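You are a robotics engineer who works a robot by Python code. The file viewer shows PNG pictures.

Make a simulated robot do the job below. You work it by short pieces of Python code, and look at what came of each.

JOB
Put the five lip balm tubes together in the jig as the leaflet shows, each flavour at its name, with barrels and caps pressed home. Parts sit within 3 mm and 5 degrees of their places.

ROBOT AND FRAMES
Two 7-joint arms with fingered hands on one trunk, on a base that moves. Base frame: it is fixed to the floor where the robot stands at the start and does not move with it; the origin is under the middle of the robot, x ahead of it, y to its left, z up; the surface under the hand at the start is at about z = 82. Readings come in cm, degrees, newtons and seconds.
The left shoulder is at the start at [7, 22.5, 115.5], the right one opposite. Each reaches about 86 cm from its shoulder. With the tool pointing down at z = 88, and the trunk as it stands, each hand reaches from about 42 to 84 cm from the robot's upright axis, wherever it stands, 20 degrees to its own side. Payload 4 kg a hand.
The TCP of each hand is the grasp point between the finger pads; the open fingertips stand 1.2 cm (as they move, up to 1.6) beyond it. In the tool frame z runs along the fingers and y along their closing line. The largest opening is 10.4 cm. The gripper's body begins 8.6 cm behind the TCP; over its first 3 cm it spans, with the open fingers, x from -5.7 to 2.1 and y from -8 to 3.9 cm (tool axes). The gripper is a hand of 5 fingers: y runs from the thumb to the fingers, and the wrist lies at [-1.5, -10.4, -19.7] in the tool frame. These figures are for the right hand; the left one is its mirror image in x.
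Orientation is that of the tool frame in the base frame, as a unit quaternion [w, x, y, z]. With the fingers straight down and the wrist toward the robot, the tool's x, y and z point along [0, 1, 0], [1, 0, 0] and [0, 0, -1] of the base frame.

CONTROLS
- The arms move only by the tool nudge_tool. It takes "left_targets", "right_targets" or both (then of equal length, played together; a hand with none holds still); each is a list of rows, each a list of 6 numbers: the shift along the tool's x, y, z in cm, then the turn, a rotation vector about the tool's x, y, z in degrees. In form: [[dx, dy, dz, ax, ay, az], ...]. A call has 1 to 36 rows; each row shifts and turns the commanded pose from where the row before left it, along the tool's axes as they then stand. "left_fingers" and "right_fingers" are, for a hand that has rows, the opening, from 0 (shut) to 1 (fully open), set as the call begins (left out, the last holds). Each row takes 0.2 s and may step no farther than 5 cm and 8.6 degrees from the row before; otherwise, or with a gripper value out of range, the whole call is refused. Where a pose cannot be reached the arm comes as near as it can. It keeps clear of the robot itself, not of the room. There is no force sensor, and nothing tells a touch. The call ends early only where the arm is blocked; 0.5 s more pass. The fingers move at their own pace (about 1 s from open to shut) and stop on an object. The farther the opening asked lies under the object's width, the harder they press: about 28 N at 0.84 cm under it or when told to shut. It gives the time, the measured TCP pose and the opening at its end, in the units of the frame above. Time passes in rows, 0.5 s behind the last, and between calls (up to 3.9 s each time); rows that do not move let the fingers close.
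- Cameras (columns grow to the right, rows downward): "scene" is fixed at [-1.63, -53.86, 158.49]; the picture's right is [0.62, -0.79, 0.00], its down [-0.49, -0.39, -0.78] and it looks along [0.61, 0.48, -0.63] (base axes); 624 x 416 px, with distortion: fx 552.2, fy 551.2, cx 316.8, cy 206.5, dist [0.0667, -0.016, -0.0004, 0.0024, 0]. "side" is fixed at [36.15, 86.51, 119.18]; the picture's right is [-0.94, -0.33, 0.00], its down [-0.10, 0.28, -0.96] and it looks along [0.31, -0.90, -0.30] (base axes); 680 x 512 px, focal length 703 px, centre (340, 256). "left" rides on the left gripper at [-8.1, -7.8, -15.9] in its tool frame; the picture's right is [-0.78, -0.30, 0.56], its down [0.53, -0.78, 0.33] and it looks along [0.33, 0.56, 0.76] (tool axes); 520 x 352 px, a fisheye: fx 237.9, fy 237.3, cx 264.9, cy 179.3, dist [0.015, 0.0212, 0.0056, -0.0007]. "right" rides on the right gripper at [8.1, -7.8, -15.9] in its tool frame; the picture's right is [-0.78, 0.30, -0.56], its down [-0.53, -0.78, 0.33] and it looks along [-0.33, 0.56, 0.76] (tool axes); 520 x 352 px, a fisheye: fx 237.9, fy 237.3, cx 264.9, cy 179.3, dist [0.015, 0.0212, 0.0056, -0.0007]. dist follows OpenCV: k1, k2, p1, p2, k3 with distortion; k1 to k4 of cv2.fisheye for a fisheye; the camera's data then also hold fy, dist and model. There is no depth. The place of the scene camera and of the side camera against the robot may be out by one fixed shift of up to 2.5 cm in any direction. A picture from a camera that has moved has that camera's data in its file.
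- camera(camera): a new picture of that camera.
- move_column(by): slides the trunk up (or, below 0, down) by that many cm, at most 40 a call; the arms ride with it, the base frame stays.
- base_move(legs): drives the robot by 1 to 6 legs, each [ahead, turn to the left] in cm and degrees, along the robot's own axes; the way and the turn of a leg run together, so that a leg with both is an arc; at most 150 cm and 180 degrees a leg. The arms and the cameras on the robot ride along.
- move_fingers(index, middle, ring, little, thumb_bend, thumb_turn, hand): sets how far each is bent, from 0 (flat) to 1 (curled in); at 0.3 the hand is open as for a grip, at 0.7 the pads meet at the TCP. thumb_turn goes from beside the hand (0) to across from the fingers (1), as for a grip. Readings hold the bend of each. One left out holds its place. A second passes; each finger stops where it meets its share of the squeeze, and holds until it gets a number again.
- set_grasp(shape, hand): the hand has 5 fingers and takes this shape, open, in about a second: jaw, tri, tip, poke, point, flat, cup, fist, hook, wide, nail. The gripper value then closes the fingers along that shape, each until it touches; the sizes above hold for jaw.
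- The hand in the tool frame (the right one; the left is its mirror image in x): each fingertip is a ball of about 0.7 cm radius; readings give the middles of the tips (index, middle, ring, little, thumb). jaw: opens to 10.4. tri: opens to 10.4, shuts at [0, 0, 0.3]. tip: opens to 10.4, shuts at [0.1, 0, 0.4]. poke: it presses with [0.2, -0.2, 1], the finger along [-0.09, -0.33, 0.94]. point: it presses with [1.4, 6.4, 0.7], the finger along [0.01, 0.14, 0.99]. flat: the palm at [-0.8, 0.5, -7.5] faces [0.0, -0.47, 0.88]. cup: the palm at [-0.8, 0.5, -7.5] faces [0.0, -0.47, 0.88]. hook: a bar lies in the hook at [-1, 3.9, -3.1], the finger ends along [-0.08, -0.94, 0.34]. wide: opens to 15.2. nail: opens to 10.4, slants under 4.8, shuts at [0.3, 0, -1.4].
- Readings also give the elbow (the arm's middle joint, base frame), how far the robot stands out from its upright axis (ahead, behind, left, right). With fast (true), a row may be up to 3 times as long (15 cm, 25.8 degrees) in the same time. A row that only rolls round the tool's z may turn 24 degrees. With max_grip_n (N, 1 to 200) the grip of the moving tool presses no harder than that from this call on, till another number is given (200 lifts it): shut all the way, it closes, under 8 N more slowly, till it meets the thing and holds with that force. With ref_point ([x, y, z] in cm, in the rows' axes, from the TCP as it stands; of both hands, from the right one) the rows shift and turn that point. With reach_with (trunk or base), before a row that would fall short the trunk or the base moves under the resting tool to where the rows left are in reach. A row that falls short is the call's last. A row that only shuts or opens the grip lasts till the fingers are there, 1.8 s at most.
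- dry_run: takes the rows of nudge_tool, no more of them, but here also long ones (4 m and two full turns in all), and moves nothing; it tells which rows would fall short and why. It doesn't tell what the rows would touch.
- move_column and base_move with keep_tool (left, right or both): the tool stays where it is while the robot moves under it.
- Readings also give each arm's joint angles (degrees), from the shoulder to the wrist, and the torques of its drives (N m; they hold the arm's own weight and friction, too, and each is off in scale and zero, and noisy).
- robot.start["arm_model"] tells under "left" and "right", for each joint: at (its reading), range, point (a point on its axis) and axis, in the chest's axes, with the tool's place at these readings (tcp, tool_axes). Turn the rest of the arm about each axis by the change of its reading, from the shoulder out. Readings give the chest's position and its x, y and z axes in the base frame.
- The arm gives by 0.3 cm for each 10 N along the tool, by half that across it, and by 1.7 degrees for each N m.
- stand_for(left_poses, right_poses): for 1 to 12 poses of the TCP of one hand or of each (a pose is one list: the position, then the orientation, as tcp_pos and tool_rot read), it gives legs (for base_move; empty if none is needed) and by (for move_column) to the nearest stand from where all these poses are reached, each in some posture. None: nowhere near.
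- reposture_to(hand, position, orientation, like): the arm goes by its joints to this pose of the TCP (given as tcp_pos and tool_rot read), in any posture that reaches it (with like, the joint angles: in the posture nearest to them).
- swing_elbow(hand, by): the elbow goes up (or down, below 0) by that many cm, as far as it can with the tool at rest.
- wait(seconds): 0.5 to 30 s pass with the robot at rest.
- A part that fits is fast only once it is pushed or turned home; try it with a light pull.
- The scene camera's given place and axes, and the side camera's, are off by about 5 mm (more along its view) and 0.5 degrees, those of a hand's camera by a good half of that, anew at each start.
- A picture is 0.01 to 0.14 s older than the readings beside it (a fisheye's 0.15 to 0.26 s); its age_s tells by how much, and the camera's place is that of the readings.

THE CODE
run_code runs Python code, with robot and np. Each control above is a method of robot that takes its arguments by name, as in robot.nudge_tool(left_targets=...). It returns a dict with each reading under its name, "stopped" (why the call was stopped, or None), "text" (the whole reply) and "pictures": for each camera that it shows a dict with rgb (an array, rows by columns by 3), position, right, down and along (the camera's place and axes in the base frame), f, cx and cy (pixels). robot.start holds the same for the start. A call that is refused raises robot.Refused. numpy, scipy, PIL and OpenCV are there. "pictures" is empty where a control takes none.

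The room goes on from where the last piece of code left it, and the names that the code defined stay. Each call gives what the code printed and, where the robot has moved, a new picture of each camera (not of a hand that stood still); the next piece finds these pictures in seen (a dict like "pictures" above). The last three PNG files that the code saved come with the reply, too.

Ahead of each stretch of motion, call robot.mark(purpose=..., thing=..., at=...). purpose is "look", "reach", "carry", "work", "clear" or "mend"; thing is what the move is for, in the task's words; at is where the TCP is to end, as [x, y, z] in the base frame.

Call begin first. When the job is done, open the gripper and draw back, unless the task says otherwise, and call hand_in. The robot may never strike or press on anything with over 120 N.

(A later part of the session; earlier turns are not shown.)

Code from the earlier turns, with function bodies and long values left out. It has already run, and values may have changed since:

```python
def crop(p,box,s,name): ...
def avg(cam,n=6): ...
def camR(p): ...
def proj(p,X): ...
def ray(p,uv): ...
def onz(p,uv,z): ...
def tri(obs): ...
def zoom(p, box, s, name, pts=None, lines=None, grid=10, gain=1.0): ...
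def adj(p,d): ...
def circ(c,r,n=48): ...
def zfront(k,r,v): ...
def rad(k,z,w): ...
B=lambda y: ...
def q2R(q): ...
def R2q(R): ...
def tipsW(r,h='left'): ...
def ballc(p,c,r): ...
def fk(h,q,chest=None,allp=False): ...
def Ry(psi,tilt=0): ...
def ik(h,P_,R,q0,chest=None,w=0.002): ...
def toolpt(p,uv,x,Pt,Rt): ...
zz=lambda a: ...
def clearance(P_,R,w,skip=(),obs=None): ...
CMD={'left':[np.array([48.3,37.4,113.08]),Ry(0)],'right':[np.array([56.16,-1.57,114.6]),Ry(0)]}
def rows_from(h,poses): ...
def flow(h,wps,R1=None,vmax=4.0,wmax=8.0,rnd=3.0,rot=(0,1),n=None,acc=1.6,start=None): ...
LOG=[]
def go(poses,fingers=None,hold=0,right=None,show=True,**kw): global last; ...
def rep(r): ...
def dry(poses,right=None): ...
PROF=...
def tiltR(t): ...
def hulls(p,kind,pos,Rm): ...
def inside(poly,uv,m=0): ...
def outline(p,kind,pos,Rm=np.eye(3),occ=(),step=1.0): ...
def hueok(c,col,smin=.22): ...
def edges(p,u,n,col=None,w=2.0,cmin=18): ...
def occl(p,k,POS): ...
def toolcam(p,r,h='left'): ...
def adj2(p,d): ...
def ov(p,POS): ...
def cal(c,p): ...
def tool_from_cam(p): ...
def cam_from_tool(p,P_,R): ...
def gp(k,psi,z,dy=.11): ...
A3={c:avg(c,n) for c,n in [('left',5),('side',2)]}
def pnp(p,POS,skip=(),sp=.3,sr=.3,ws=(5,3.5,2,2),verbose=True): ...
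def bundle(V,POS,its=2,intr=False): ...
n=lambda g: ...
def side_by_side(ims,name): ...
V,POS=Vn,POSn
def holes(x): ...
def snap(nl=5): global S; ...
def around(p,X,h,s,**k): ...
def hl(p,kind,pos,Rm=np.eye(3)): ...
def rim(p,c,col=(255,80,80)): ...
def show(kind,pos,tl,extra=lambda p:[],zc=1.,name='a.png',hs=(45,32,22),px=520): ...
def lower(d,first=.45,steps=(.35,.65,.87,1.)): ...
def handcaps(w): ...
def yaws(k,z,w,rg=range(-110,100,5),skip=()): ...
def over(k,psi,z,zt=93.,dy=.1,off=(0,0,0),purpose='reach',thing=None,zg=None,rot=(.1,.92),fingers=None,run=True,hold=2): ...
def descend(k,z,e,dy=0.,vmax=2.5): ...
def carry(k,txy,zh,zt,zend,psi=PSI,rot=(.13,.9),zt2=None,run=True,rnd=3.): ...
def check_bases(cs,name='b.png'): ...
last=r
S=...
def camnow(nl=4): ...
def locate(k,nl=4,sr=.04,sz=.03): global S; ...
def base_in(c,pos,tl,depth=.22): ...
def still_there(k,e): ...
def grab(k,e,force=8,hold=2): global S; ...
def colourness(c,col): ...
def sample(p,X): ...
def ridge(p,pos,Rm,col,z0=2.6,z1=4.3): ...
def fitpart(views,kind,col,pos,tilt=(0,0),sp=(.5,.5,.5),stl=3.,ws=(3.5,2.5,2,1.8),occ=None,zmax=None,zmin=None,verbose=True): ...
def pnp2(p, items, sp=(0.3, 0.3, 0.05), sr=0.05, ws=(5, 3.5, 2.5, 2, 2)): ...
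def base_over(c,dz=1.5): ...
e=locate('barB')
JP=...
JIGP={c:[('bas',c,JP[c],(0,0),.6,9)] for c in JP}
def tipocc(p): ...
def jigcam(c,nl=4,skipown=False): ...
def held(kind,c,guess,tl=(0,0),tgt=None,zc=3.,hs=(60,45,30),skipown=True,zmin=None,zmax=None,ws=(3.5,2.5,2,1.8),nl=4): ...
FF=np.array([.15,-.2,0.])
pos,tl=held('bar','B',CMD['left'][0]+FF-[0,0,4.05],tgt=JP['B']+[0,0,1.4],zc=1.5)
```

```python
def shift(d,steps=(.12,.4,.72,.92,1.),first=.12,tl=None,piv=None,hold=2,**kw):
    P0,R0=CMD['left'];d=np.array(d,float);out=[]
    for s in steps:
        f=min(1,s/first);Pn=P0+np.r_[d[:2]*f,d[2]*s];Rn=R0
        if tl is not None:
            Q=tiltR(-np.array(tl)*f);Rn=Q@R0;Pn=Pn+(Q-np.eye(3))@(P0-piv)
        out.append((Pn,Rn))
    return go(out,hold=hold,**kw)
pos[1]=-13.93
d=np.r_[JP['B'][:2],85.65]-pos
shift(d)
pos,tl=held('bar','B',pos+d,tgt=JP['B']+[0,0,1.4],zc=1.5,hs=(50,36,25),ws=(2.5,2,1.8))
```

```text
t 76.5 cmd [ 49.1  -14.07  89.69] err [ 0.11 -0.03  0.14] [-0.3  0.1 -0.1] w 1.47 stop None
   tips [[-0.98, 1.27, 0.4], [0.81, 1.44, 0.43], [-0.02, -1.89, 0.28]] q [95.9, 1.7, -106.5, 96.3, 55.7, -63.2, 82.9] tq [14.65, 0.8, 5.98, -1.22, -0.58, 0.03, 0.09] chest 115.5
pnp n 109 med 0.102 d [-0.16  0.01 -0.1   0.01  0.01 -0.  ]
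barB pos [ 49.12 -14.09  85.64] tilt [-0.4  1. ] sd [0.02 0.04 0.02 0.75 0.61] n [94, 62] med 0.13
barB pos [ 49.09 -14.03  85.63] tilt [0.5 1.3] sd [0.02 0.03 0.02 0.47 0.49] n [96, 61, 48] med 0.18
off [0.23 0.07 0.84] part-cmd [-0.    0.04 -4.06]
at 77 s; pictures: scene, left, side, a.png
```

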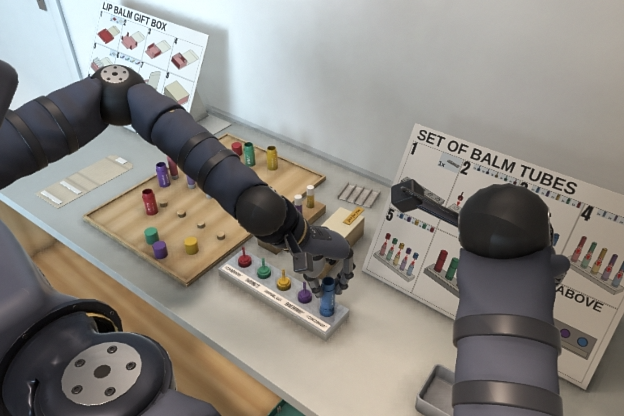

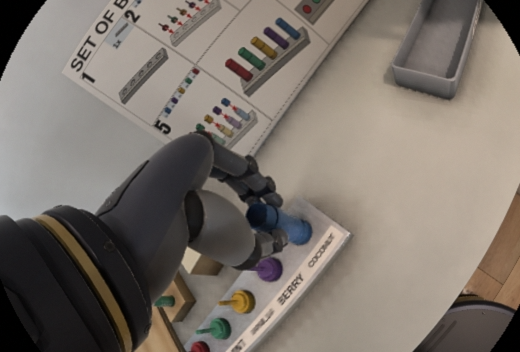

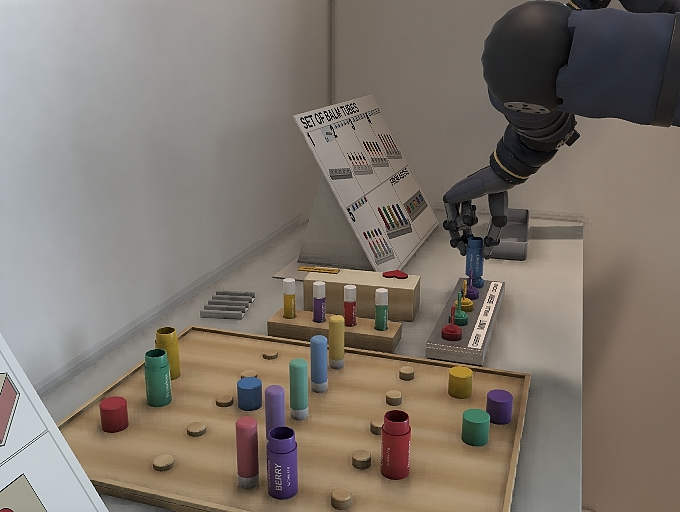

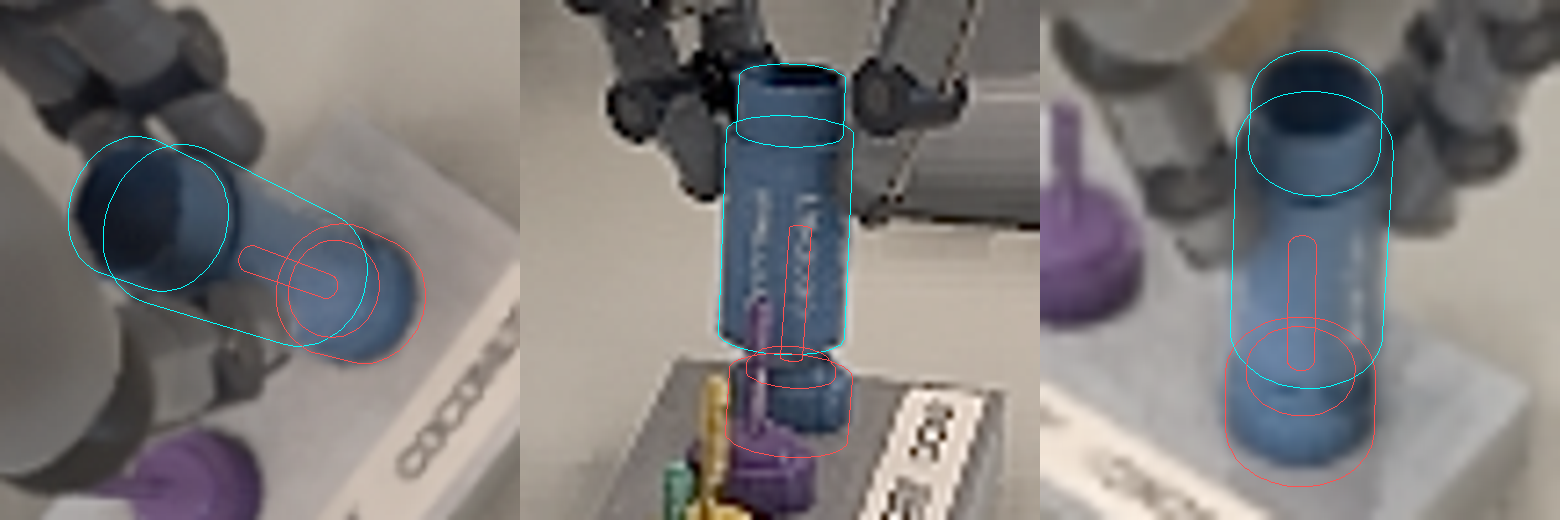

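```python
d=np.array([-.22,-.03,-.35])
shift(d,steps=(.5,1.),first=.5)
pos,tl=held('bar','B',pos+d,tgt=JP['B']+[0,0,1.4],zc=1.5,hs=(50,36,25),ws=(2.5,2,1.8))
```

```text
t 77.4 cmd [ 48.88 -14.1   89.34] err [ 0.   -0.03  0.39] [-0.4 -0.1 -0.1] w 1.46 stop None
   tips [[-0.98, 1.27, 0.4], [0.81, 1.44, 0.43], [-0.02, -1.89, 0.28]] q [95.7, 1.5, -106.6, 96.3, 55.2, -63.3, 83.4] tq [12.77, 0.04, 4.09, -0.88, 0.04, 0.06, 0.04] chest 115.5
pnp n 105 med 0.086 d [ 0.02 -0.03 -0.18 -0.    0.    0.02]
barB pos [ 48.98 -14.07  85.56] tilt [0.9 0.1] sd [0.02 0.05 0.02 0.74 0.56] n [92, 61] med 0.13
barB pos [ 48.97 -14.05  85.54] tilt [ 1.3 -0.2] sd [0.02 0.03 0.03 0.44 0.39] n [91, 63, 66] med 0.23
off [0.11 0.05 0.75] part-cmd [ 0.09  0.05 -3.81]
at 77 s; pictures: scene, side, a.png
```

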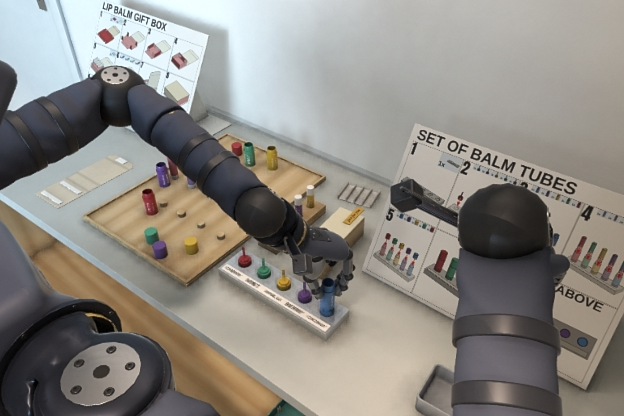

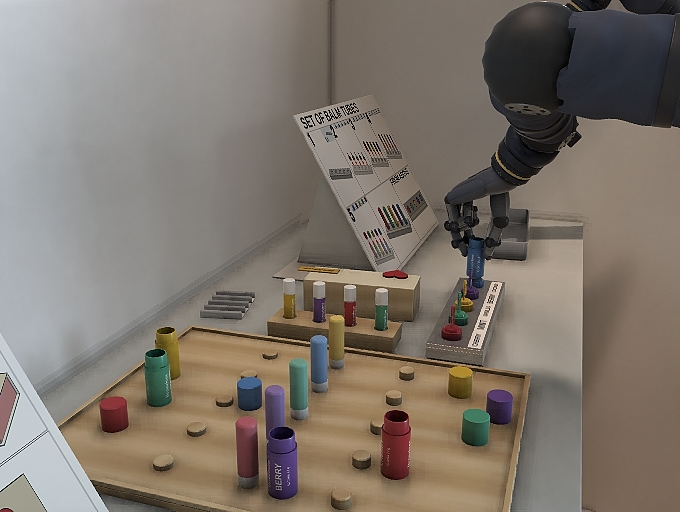

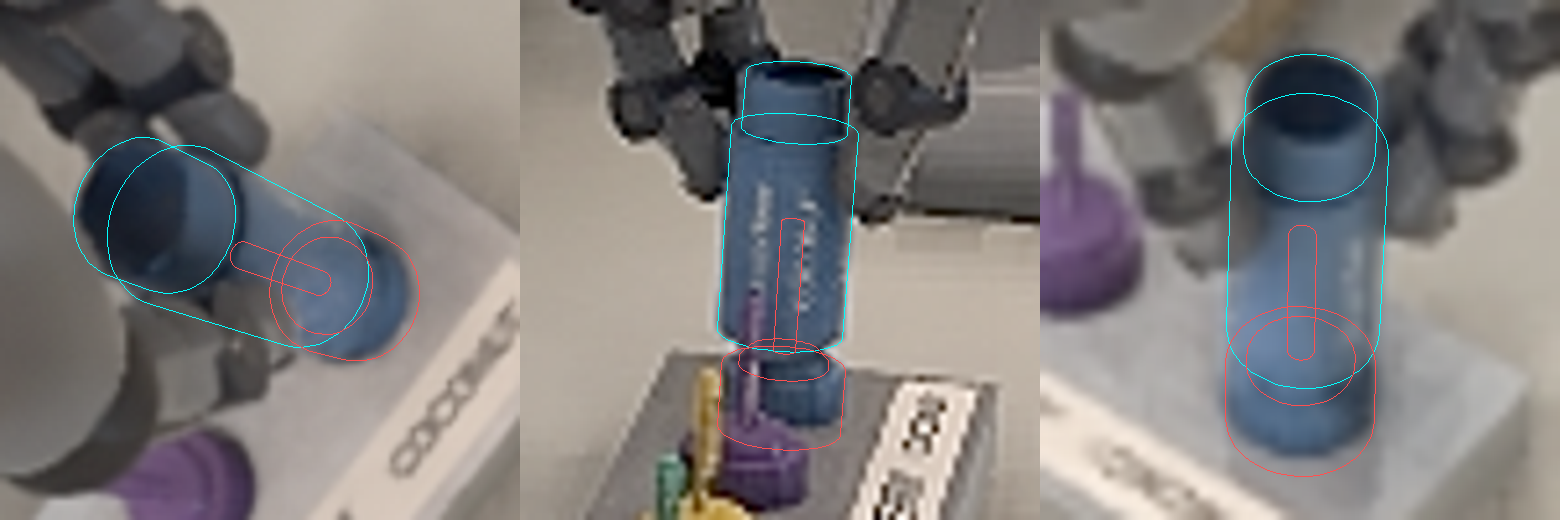

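```python
def force(r1,r0,at=None):
    P_,R_,pts,ax=fk('left',r1['left_joint angles'],r1['chest position'],True);at=P_ if at is None else at
    J=np.cross(ax,(at-pts)/100);dt=np.array(r1['left_joint torques'])-r0['left_joint torques'];w=1/np.array([.35,.45,.25,.3,.1,.1,.05])
    F,*_=np.linalg.lstsq(J*w[:,None],-dt*w,rcond=None);return np.round(F,1),np.round(dt+J@F,2)
print(force(LOG[-1][2],LOG[-2][2],pos))
p=cal('side',avg('side',3));im1=zoom(p,(458,255,494,295),20,None,gain=1.5,grid=5)
p=cal('scene',avg('scene',3));im2=zoom(p,(310,285,346,325),20,None,gain=1.3,grid=5)
side_by_side([im1,im2],'a.png')
p=V['side'];zoom(p,(198,428,232,465),30,'b.png',gain=1.5,grid=5,lines=[proj(p,circ(POS['basP']+[0,0,z],r_)) for z,r_ in ((1.4,1.27),(1.75,.74))])
p=A3['left'];zoom(p,(285,60,335,120),16,'c.png',gain=1.5,grid=5)
```

```text
(array([0.7, 0.1, 4.8]), array([ 0.36, -0.29, -0.14, -0.23,  0.06,  0.05, -0.03]))
at 77 s; pictures: a.png, b.png, c.png
```

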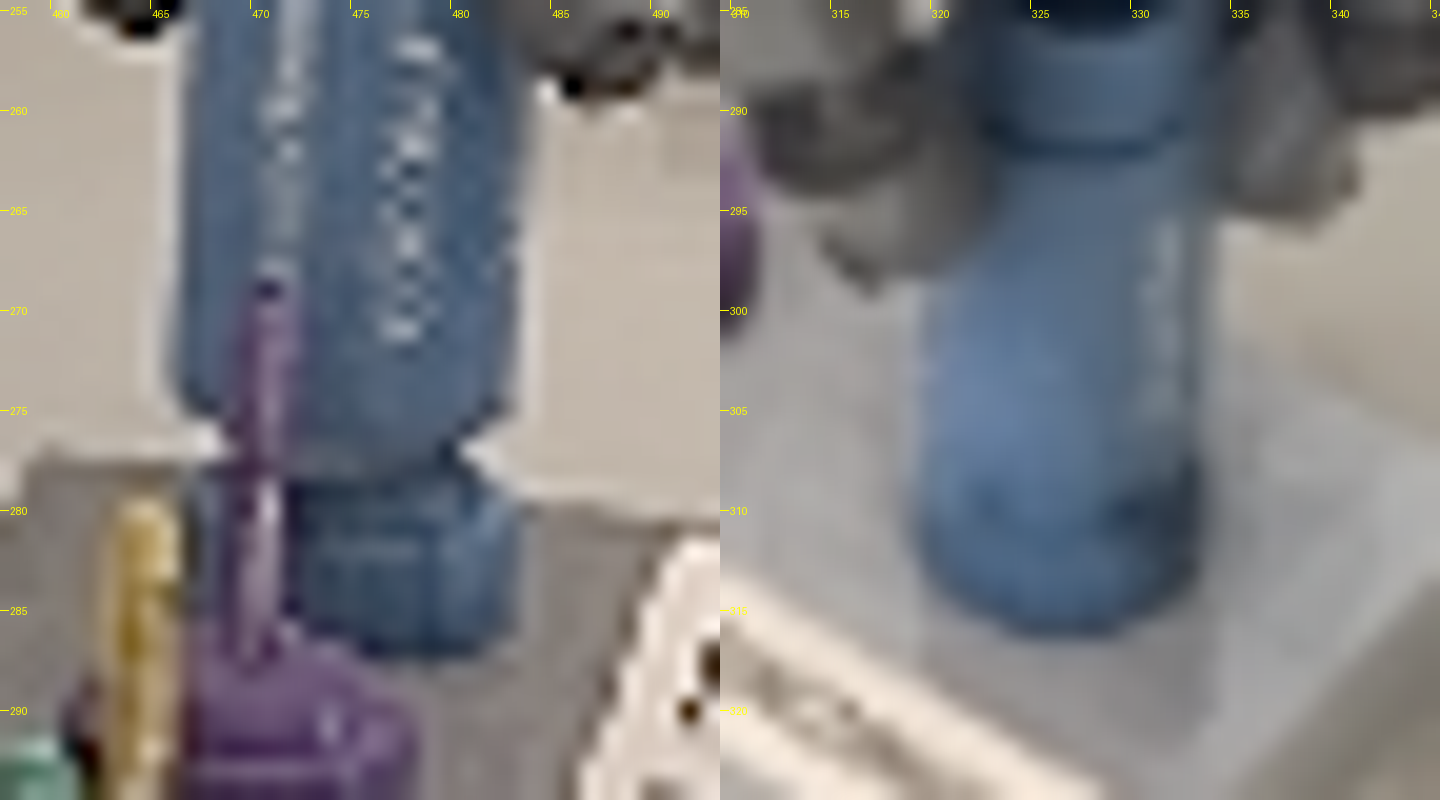

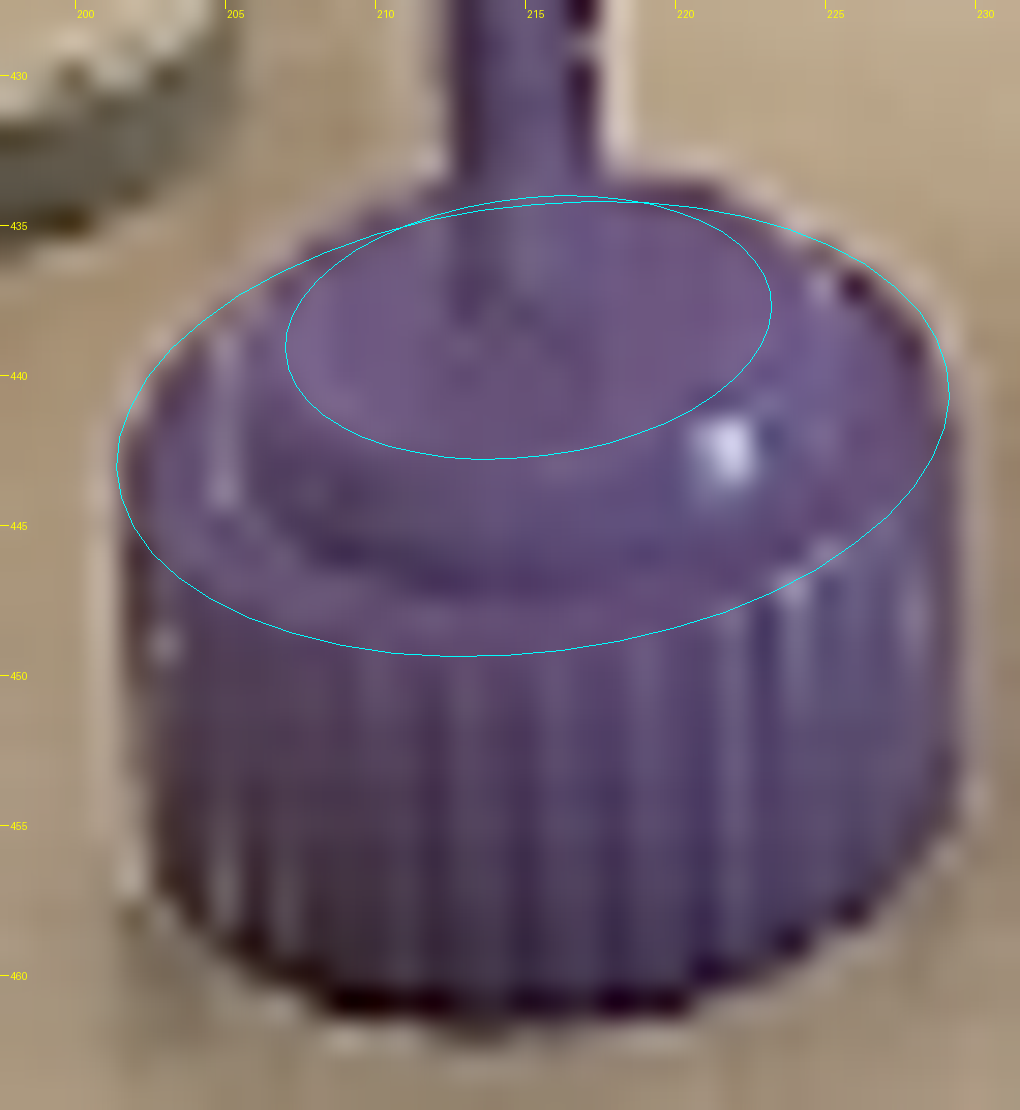

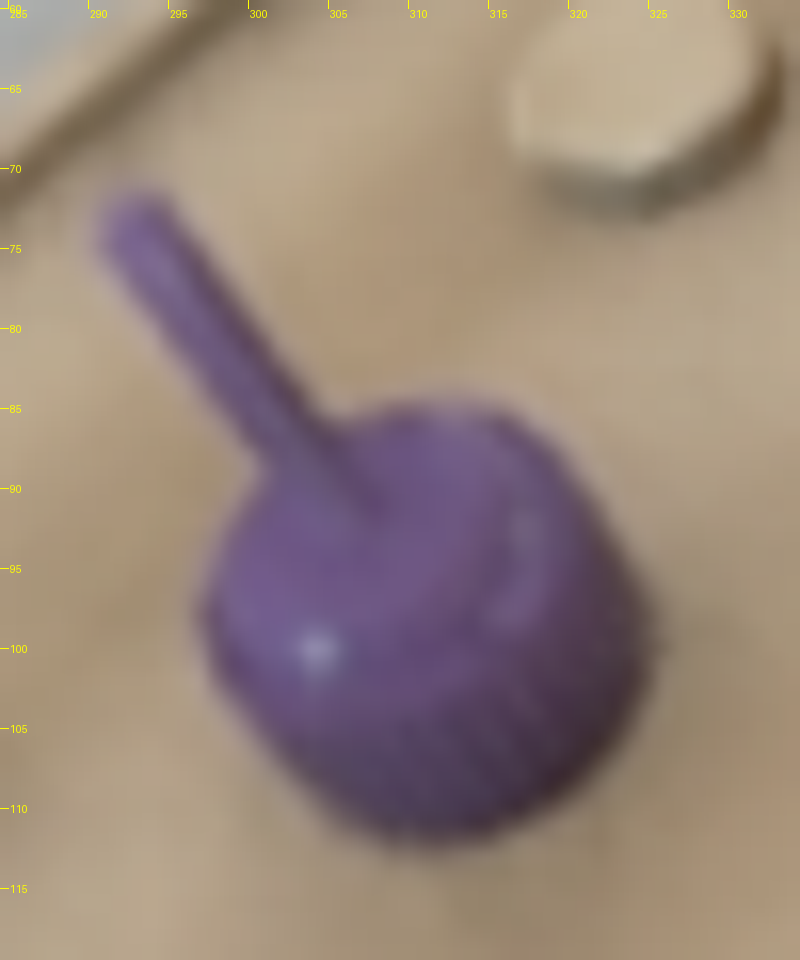

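```python
robot.mark(purpose='work',thing='coconut barrel',at=[48.9,-14.1,88.8])
rfree=LOG[-2][2]
d=np.array([-.06,-.02,-.5])
shift(d,steps=(.35,.7,1.),first=.35,hold=1)
print('force',force(last,rfree,pos))
pos,tl=held('bar','B',pos+d*.5,tgt=JP['B']+[0,0,1.4],zc=1.5,hs=(50,36,25),ws=(2.5,2,1.8),zmin=.3)
```

```text
t 78.3 cmd [ 48.82 -14.12  88.84] err [ 0.11 -0.26  0.6 ] [-0.1 -0.2 -0.1] w 1.44 stop None
   tips [[-0.96, 1.13, 0.33], [0.78, 1.45, 0.27], [-0.08, -1.99, 0.31]] q [95.4, 1.3, -106.7, 96.2, 54.9, -63.4, 83.5] tq [9.73, -0.7, 1.58, -0.42, 0.59, -0.19, 0.07] chest 115.48
force (array([ 0.6,  0.3, 11.8]), array([ 0.23, -0.78, -0.1 , -0.12,  0.01, -0.08,  0.04]))
pnp n 103 med 0.112 d [-0.01  0.09 -0.    0.    0.    0.25]
barB pos [ 49.01 -14.    85.52] tilt [ 3.1 -1.5] sd [0.03 0.1  0.04 1.33 0.66] n [72, 33] med 0.09
barB pos [ 49.   -14.01  85.52] tilt [ 3.1 -1.2] sd [0.02 0.08 0.03 1.13 0.51] n [73, 33, 43] med 0.11
off [0.14 0.09 0.73] part-cmd [ 0.18  0.11 -3.32]
at 78 s; pictures: scene, side, a.png
```

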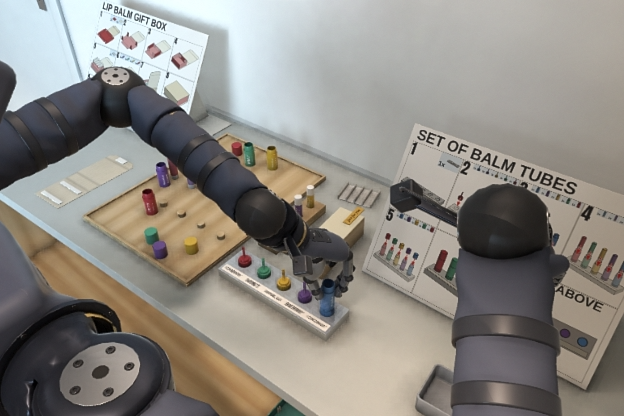

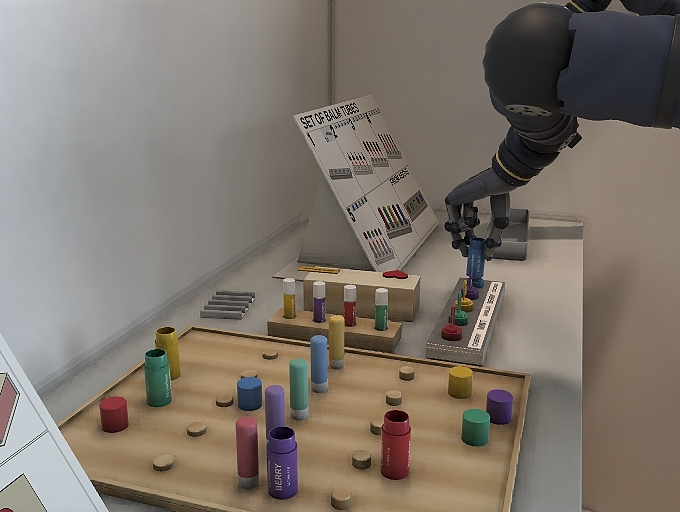

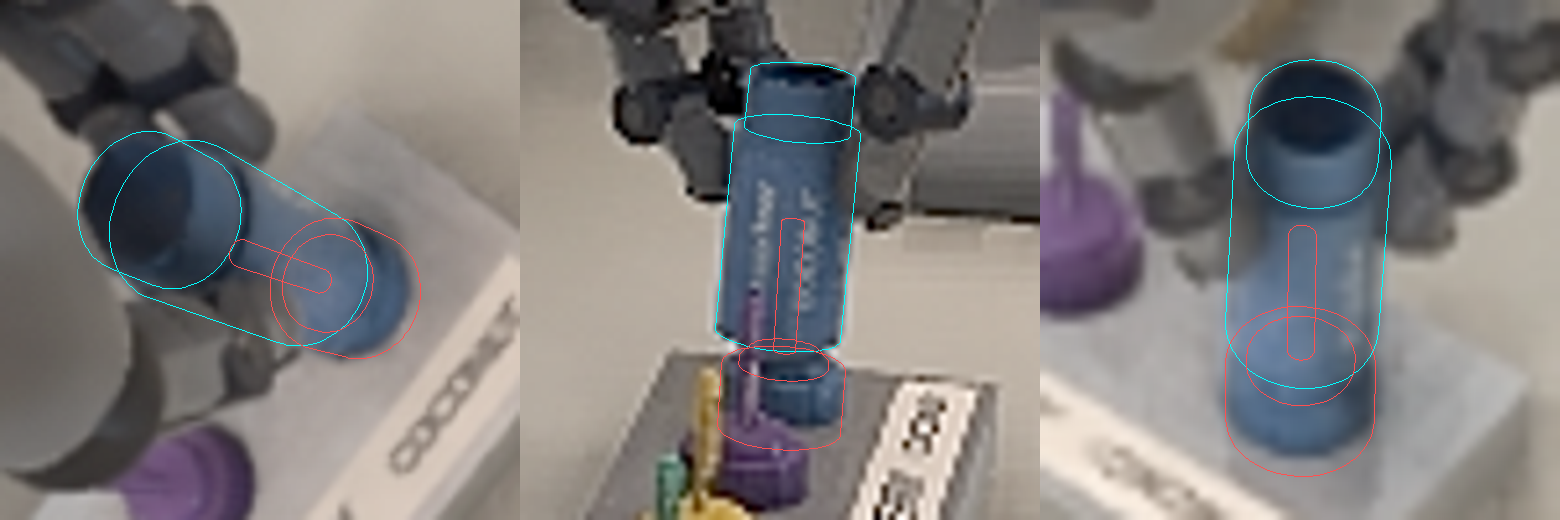

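```python
robot.mark(purpose='mend',thing='coconut barrel',at=[48.8,-14.1,89.6])
P0,R0=CMD['left']
go([(P0+[0,0,.45],R0),(P0+[-.04,0,.85],R0),(P0+[-.08,0,.85],R0)],hold=2)
print('force',force(last,rfree,pos))
pos,tl=held('bar','B',np.r_[48.86,-14.1,85.62],tgt=JP['B']+[0,0,1.4],zc=1.5,hs=(50,36,25),ws=(2.5,2,1.8),zmin=.0)
```

```text
t 79.4 cmd [ 48.74 -14.12  89.69] err [ 0.07 -0.13 -0.03] [-0.2  0.  -0. ] w 1.41 stop None
   tips [[-1.0, 1.29, 0.35], [0.78, 1.4, 0.39], [-0.08, -1.99, 0.31]] q [95.6, 1.5, -106.4, 96.6, 55.3, -63.9, 83.3] tq [13.62, -0.45, 5.18, -0.36, -0.15, 0.13, 0.14] chest 115.52
force (array([1.4, 0.3, 2.1]), array([ 0.25, -0.56, -0.16,  0.13, -0.03, -0.05,  0.03]))
pnp n 100 med 0.098 d [-0.08  0.08 -0.    0.01  0.    0.  ]
barB pos [ 48.96 -14.02  85.51] tilt [ 2.7 -2. ] sd [0.02 0.05 0.03 0.82 0.5 ] n [103, 52] med 0.15
barB pos [ 48.94 -14.03  85.5 ] tilt [ 2.4 -1.4] sd [0.01 0.02 0.02 0.32 0.31] n [103, 53, 85] med 0.15
off [0.08 0.07 0.71] part-cmd [ 0.2   0.09 -4.19]
at 80 s; pictures: scene, side, a.png
```

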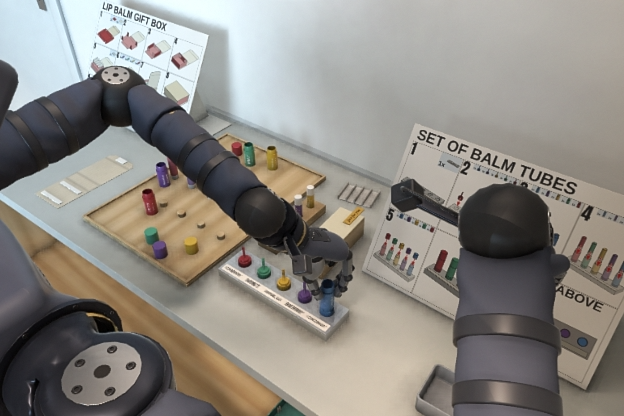

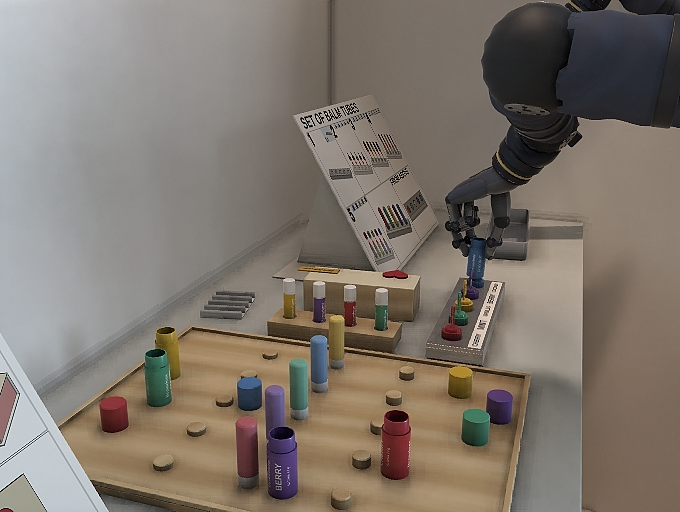

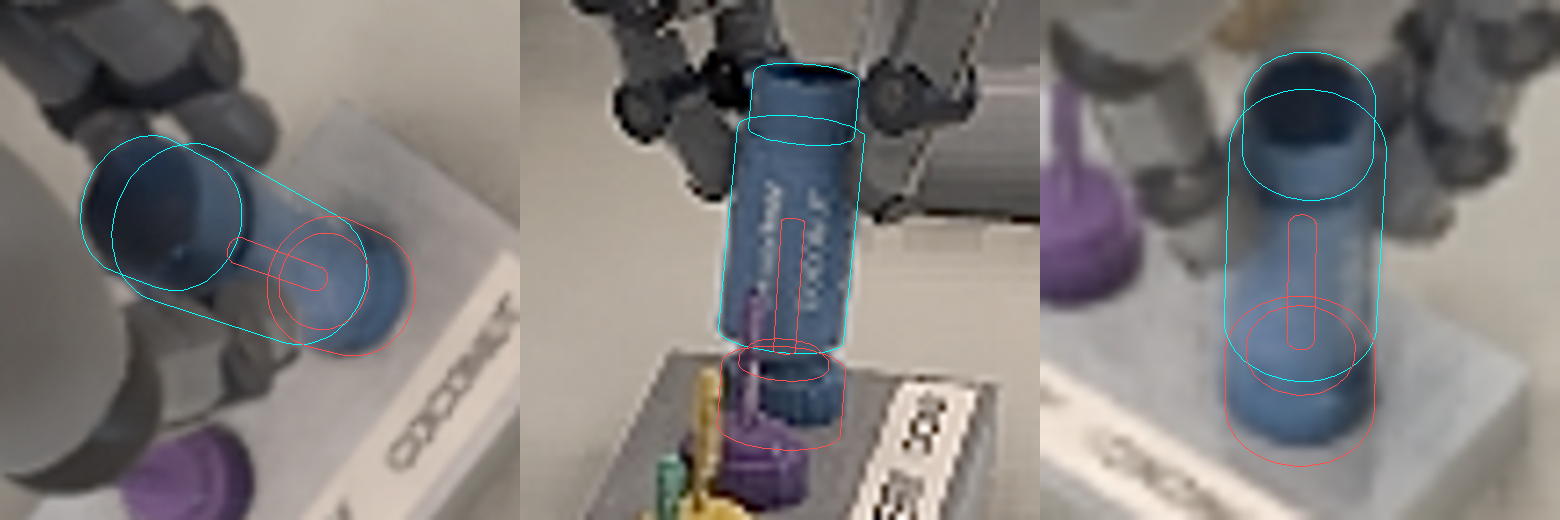

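```python
occ=lambda p:[h[1] for h in hulls(p,'bar',pos,tiltR(tl))]+tipocc(p)+([h[1] for h in hulls(p,'bas',JP['P'],np.eye(3))] if p is S['side'] else [])
PROF['kn']=[[(.56,1.27),(1.4,1.27)]]
pb,tb=fitpart([S['side'],S['scene'],S['left']],'kn','B',JP['B'],sp=(.3,.3,.02),stl=.1,occ=occ,ws=(2,2,1.8));print(pos-pb)
ims=[]
for c,h in (('left',30),('side',16),('scene',14)):
    ims.append(around(S[c],pb+[0,0,1.6],h,260/h,lines=[(l,(255,80,80)) for l in hl(S[c],'kn',pb)]+hl(S[c],'bar',pos,tiltR(tl)),gain=1.5,grid=0))
side_by_side(ims,'a.png')
side_by_side([around(S[c],pb+[0,0,1.6],h,260/h,gain=1.5,grid=0) for c,h in (('left',30),('side',16),('scene',14))],'b.png')
```

```text
knB pos [ 48.79 -14.15  83.3 ] tilt [-0.  0.] sd [0.02 0.02 0.04 0.21 0.2 ] n [21, 37, 60] med 0.2
[0.14499204 0.11861078 2.19704724]
at 80 s; pictures: a.png, b.png
```

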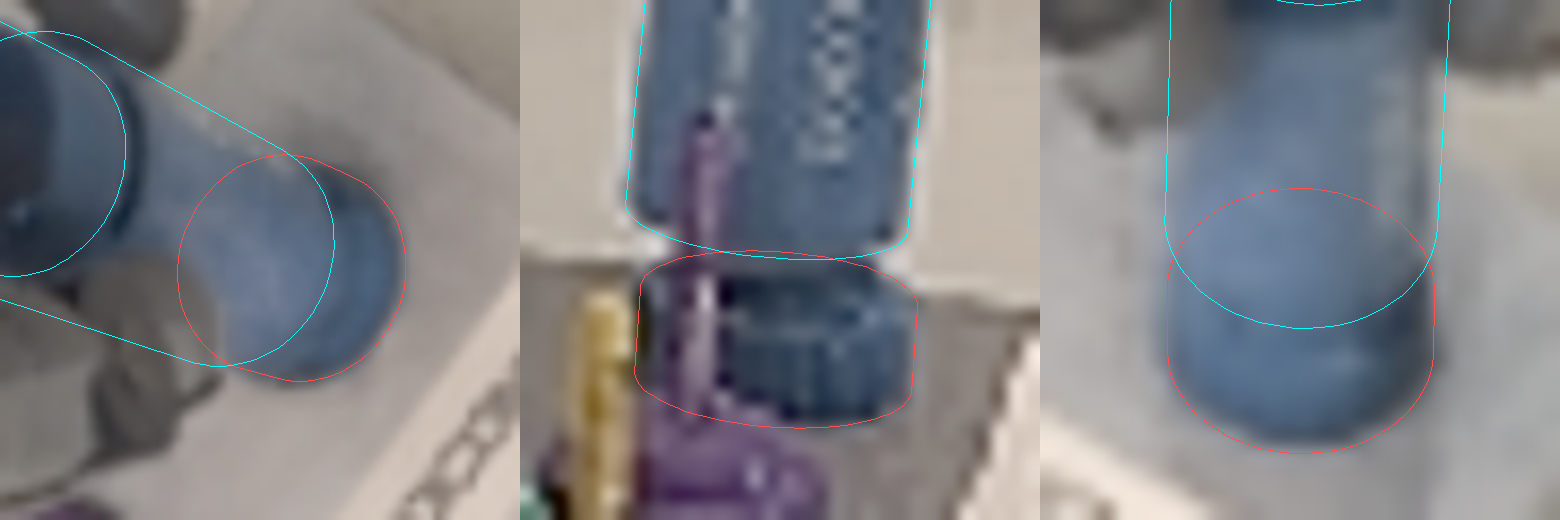

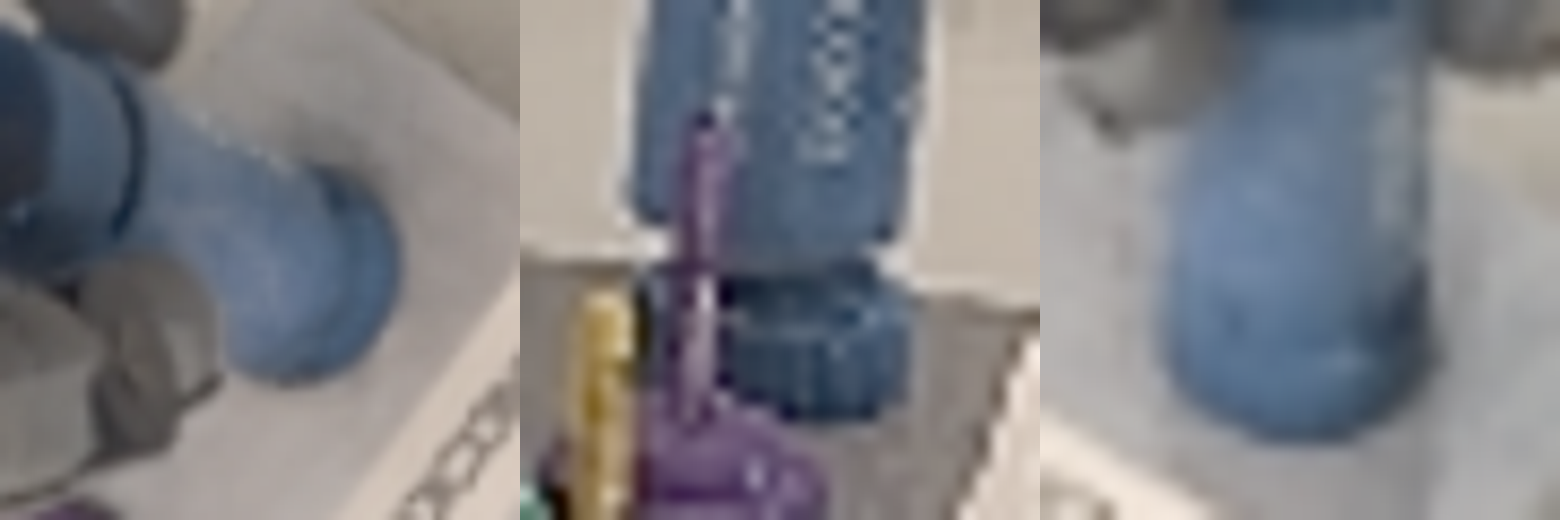

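```python
P0,R0=CMD['left']
go([(P0+[0,0,.3],R0)],hold=2)
print('force',force(last,rfree,pos))
pos,tl=held('bar','B',np.r_[48.86,-14.1,85.75],tgt=JP['B']+[0,0,1.4],zc=1.5,hs=(50,36,25),ws=(2.5,2,1.8),zmin=.0)
side_by_side([around(S[c],pb+[0,0,1.6],h,260/h,gain=1.5,grid=0) for c,h in (('left',30),('side',16),('scene',14))],'b.png')
```

```text
t 80.3 cmd [ 48.74 -14.12  89.99] err [ 0.13 -0.01  0.03] [ 0.  0. -0.] w 1.38 stop None
   tips [[-1.13, 1.2, 0.41], [0.78, 1.4, 0.39], [-0.31, -1.91, 0.31]] q [95.9, 1.7, -106.1, 96.8, 55.6, -64.1, 83.1] tq [14.36, 0.27, 5.92, -0.87, -0.31, 0.21, 0.14] chest 115.53
force (array([1. , 0.4, 0.4]), array([ 0.17, -0.01, -0.07, -0.12,  0.04,  0.01,  0.01]))
pnp n 101 med 0.114 d [-0.13  0.09 -0.16 -0.    0.01  0.02]
barB pos [ 48.93 -14.07  85.77] tilt [ 1.3 -2. ] sd [0.02 0.07 0.02 1.03 0.6 ] n [96, 61] med 0.15
barB pos [ 48.91 -13.96  85.77] tilt [ 2.8 -2.3] sd [0.02 0.03 0.02 0.35 0.32] n [96, 60, 107] med 0.21
off [0.05 0.14 0.98] part-cmd [ 0.17  0.16 -4.22]
at 80 s; pictures: scene, side, a.png, b.png
```

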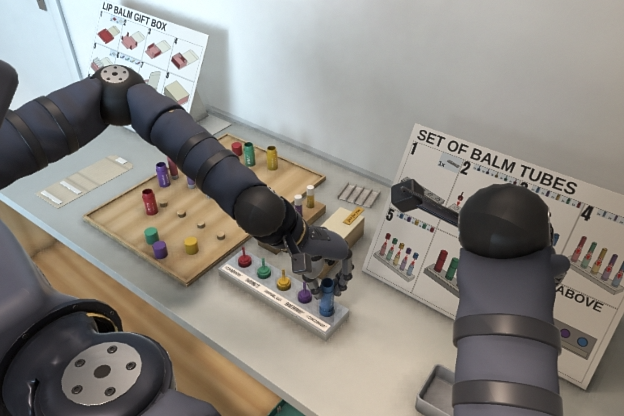

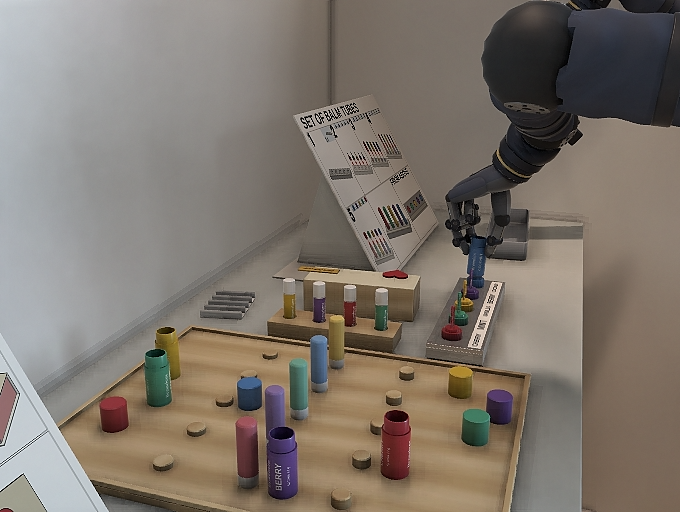

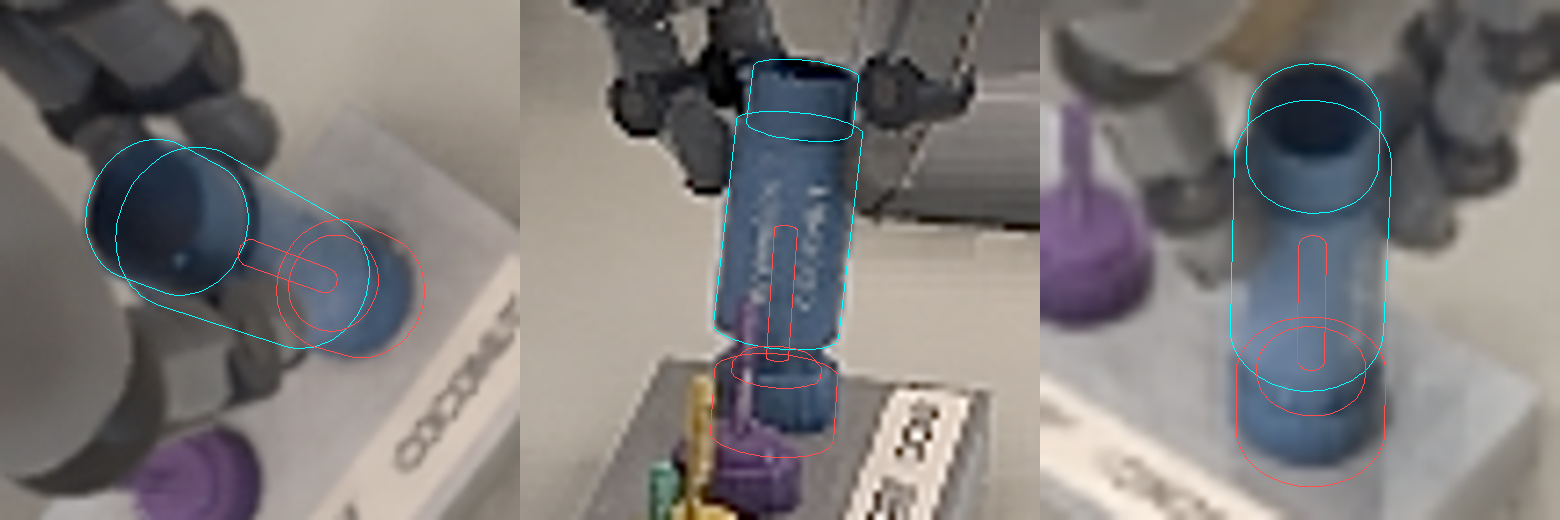

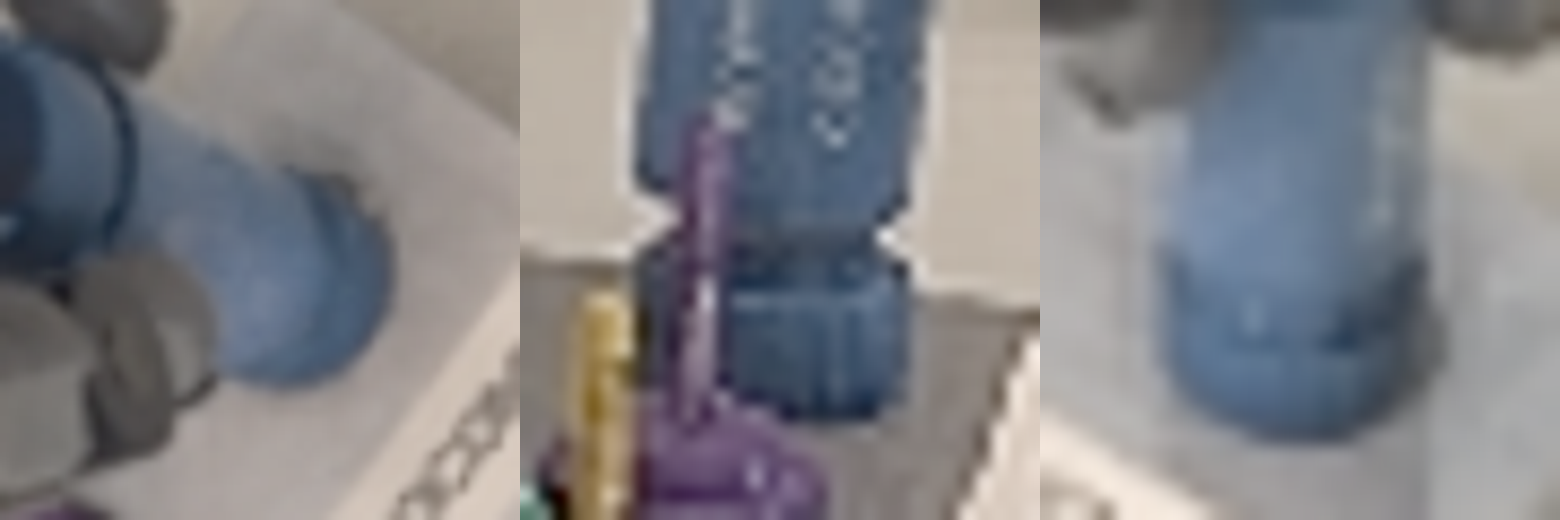

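```python
robot.mark(purpose='work',thing='coconut barrel',at=[48.9,-14.1,88.9])
shift([-.03,-.08,-1.85],steps=(.08,.2,.42,.64,.84,1.),first=.2,tl=(2.2,-2.),piv=pos,hold=1)
print('force',force(last,rfree,pos))
def gapview(c='B',name='b.png'):side_by_side([around(S[v],JP[c]+[0,0,1.6],h,260/h,gain=1.5,grid=0) for v,h in (('left',30),('side',16),('scene',14))],name)
pos,tl=held('bar','B',np.r_[48.88,-14.08,85.15],tgt=JP['B']+[0,0,1.4],zc=1.5,hs=(50,36,25),zmin=.3);gapview()
```

```text
t 82.0 cmd [ 48.86 -14.04  88.15] err [0.13 0.01 0.87] [-0.1 -0.5 -0.2] w 1.54 stop None
   tips [[-1.13, 1.13, 0.42], [0.83, 1.45, 0.31], [-0.19, -1.88, 0.21]] q [93.7, 3.2, -105.9, 96.1, 54.6, -61.3, 82.8] tq [8.59, 0.27, 0.84, -0.69, 0.69, -0.22, -0.13] chest 115.6
force (array([ 0.5,  0.3, 13.9]), array([-0.07,  0.11,  0.1 , -0.3 ,  0.06,  0.11, -0.11]))
pnp n 105 med 0.077 d [ 0.01 -0.01 -0.04 -0.01  0.    0.05]
barB pos [ 48.94 -14.17  85.02] tilt [-1.3  1.7] sd [0.03 0.09 0.03 1.2  0.69] n [71, 38] med 0.1
barB pos [ 48.94 -14.09  85.03] tilt [-0.2  1.6] sd [0.02 0.08 0.03 1.04 0.51] n [73, 36, 41] med 0.11
off [0.08 0.01 0.24] part-cmd [ 0.08 -0.06 -3.11]
at 82 s; pictures: scene, left, side, a.png, b.png
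```

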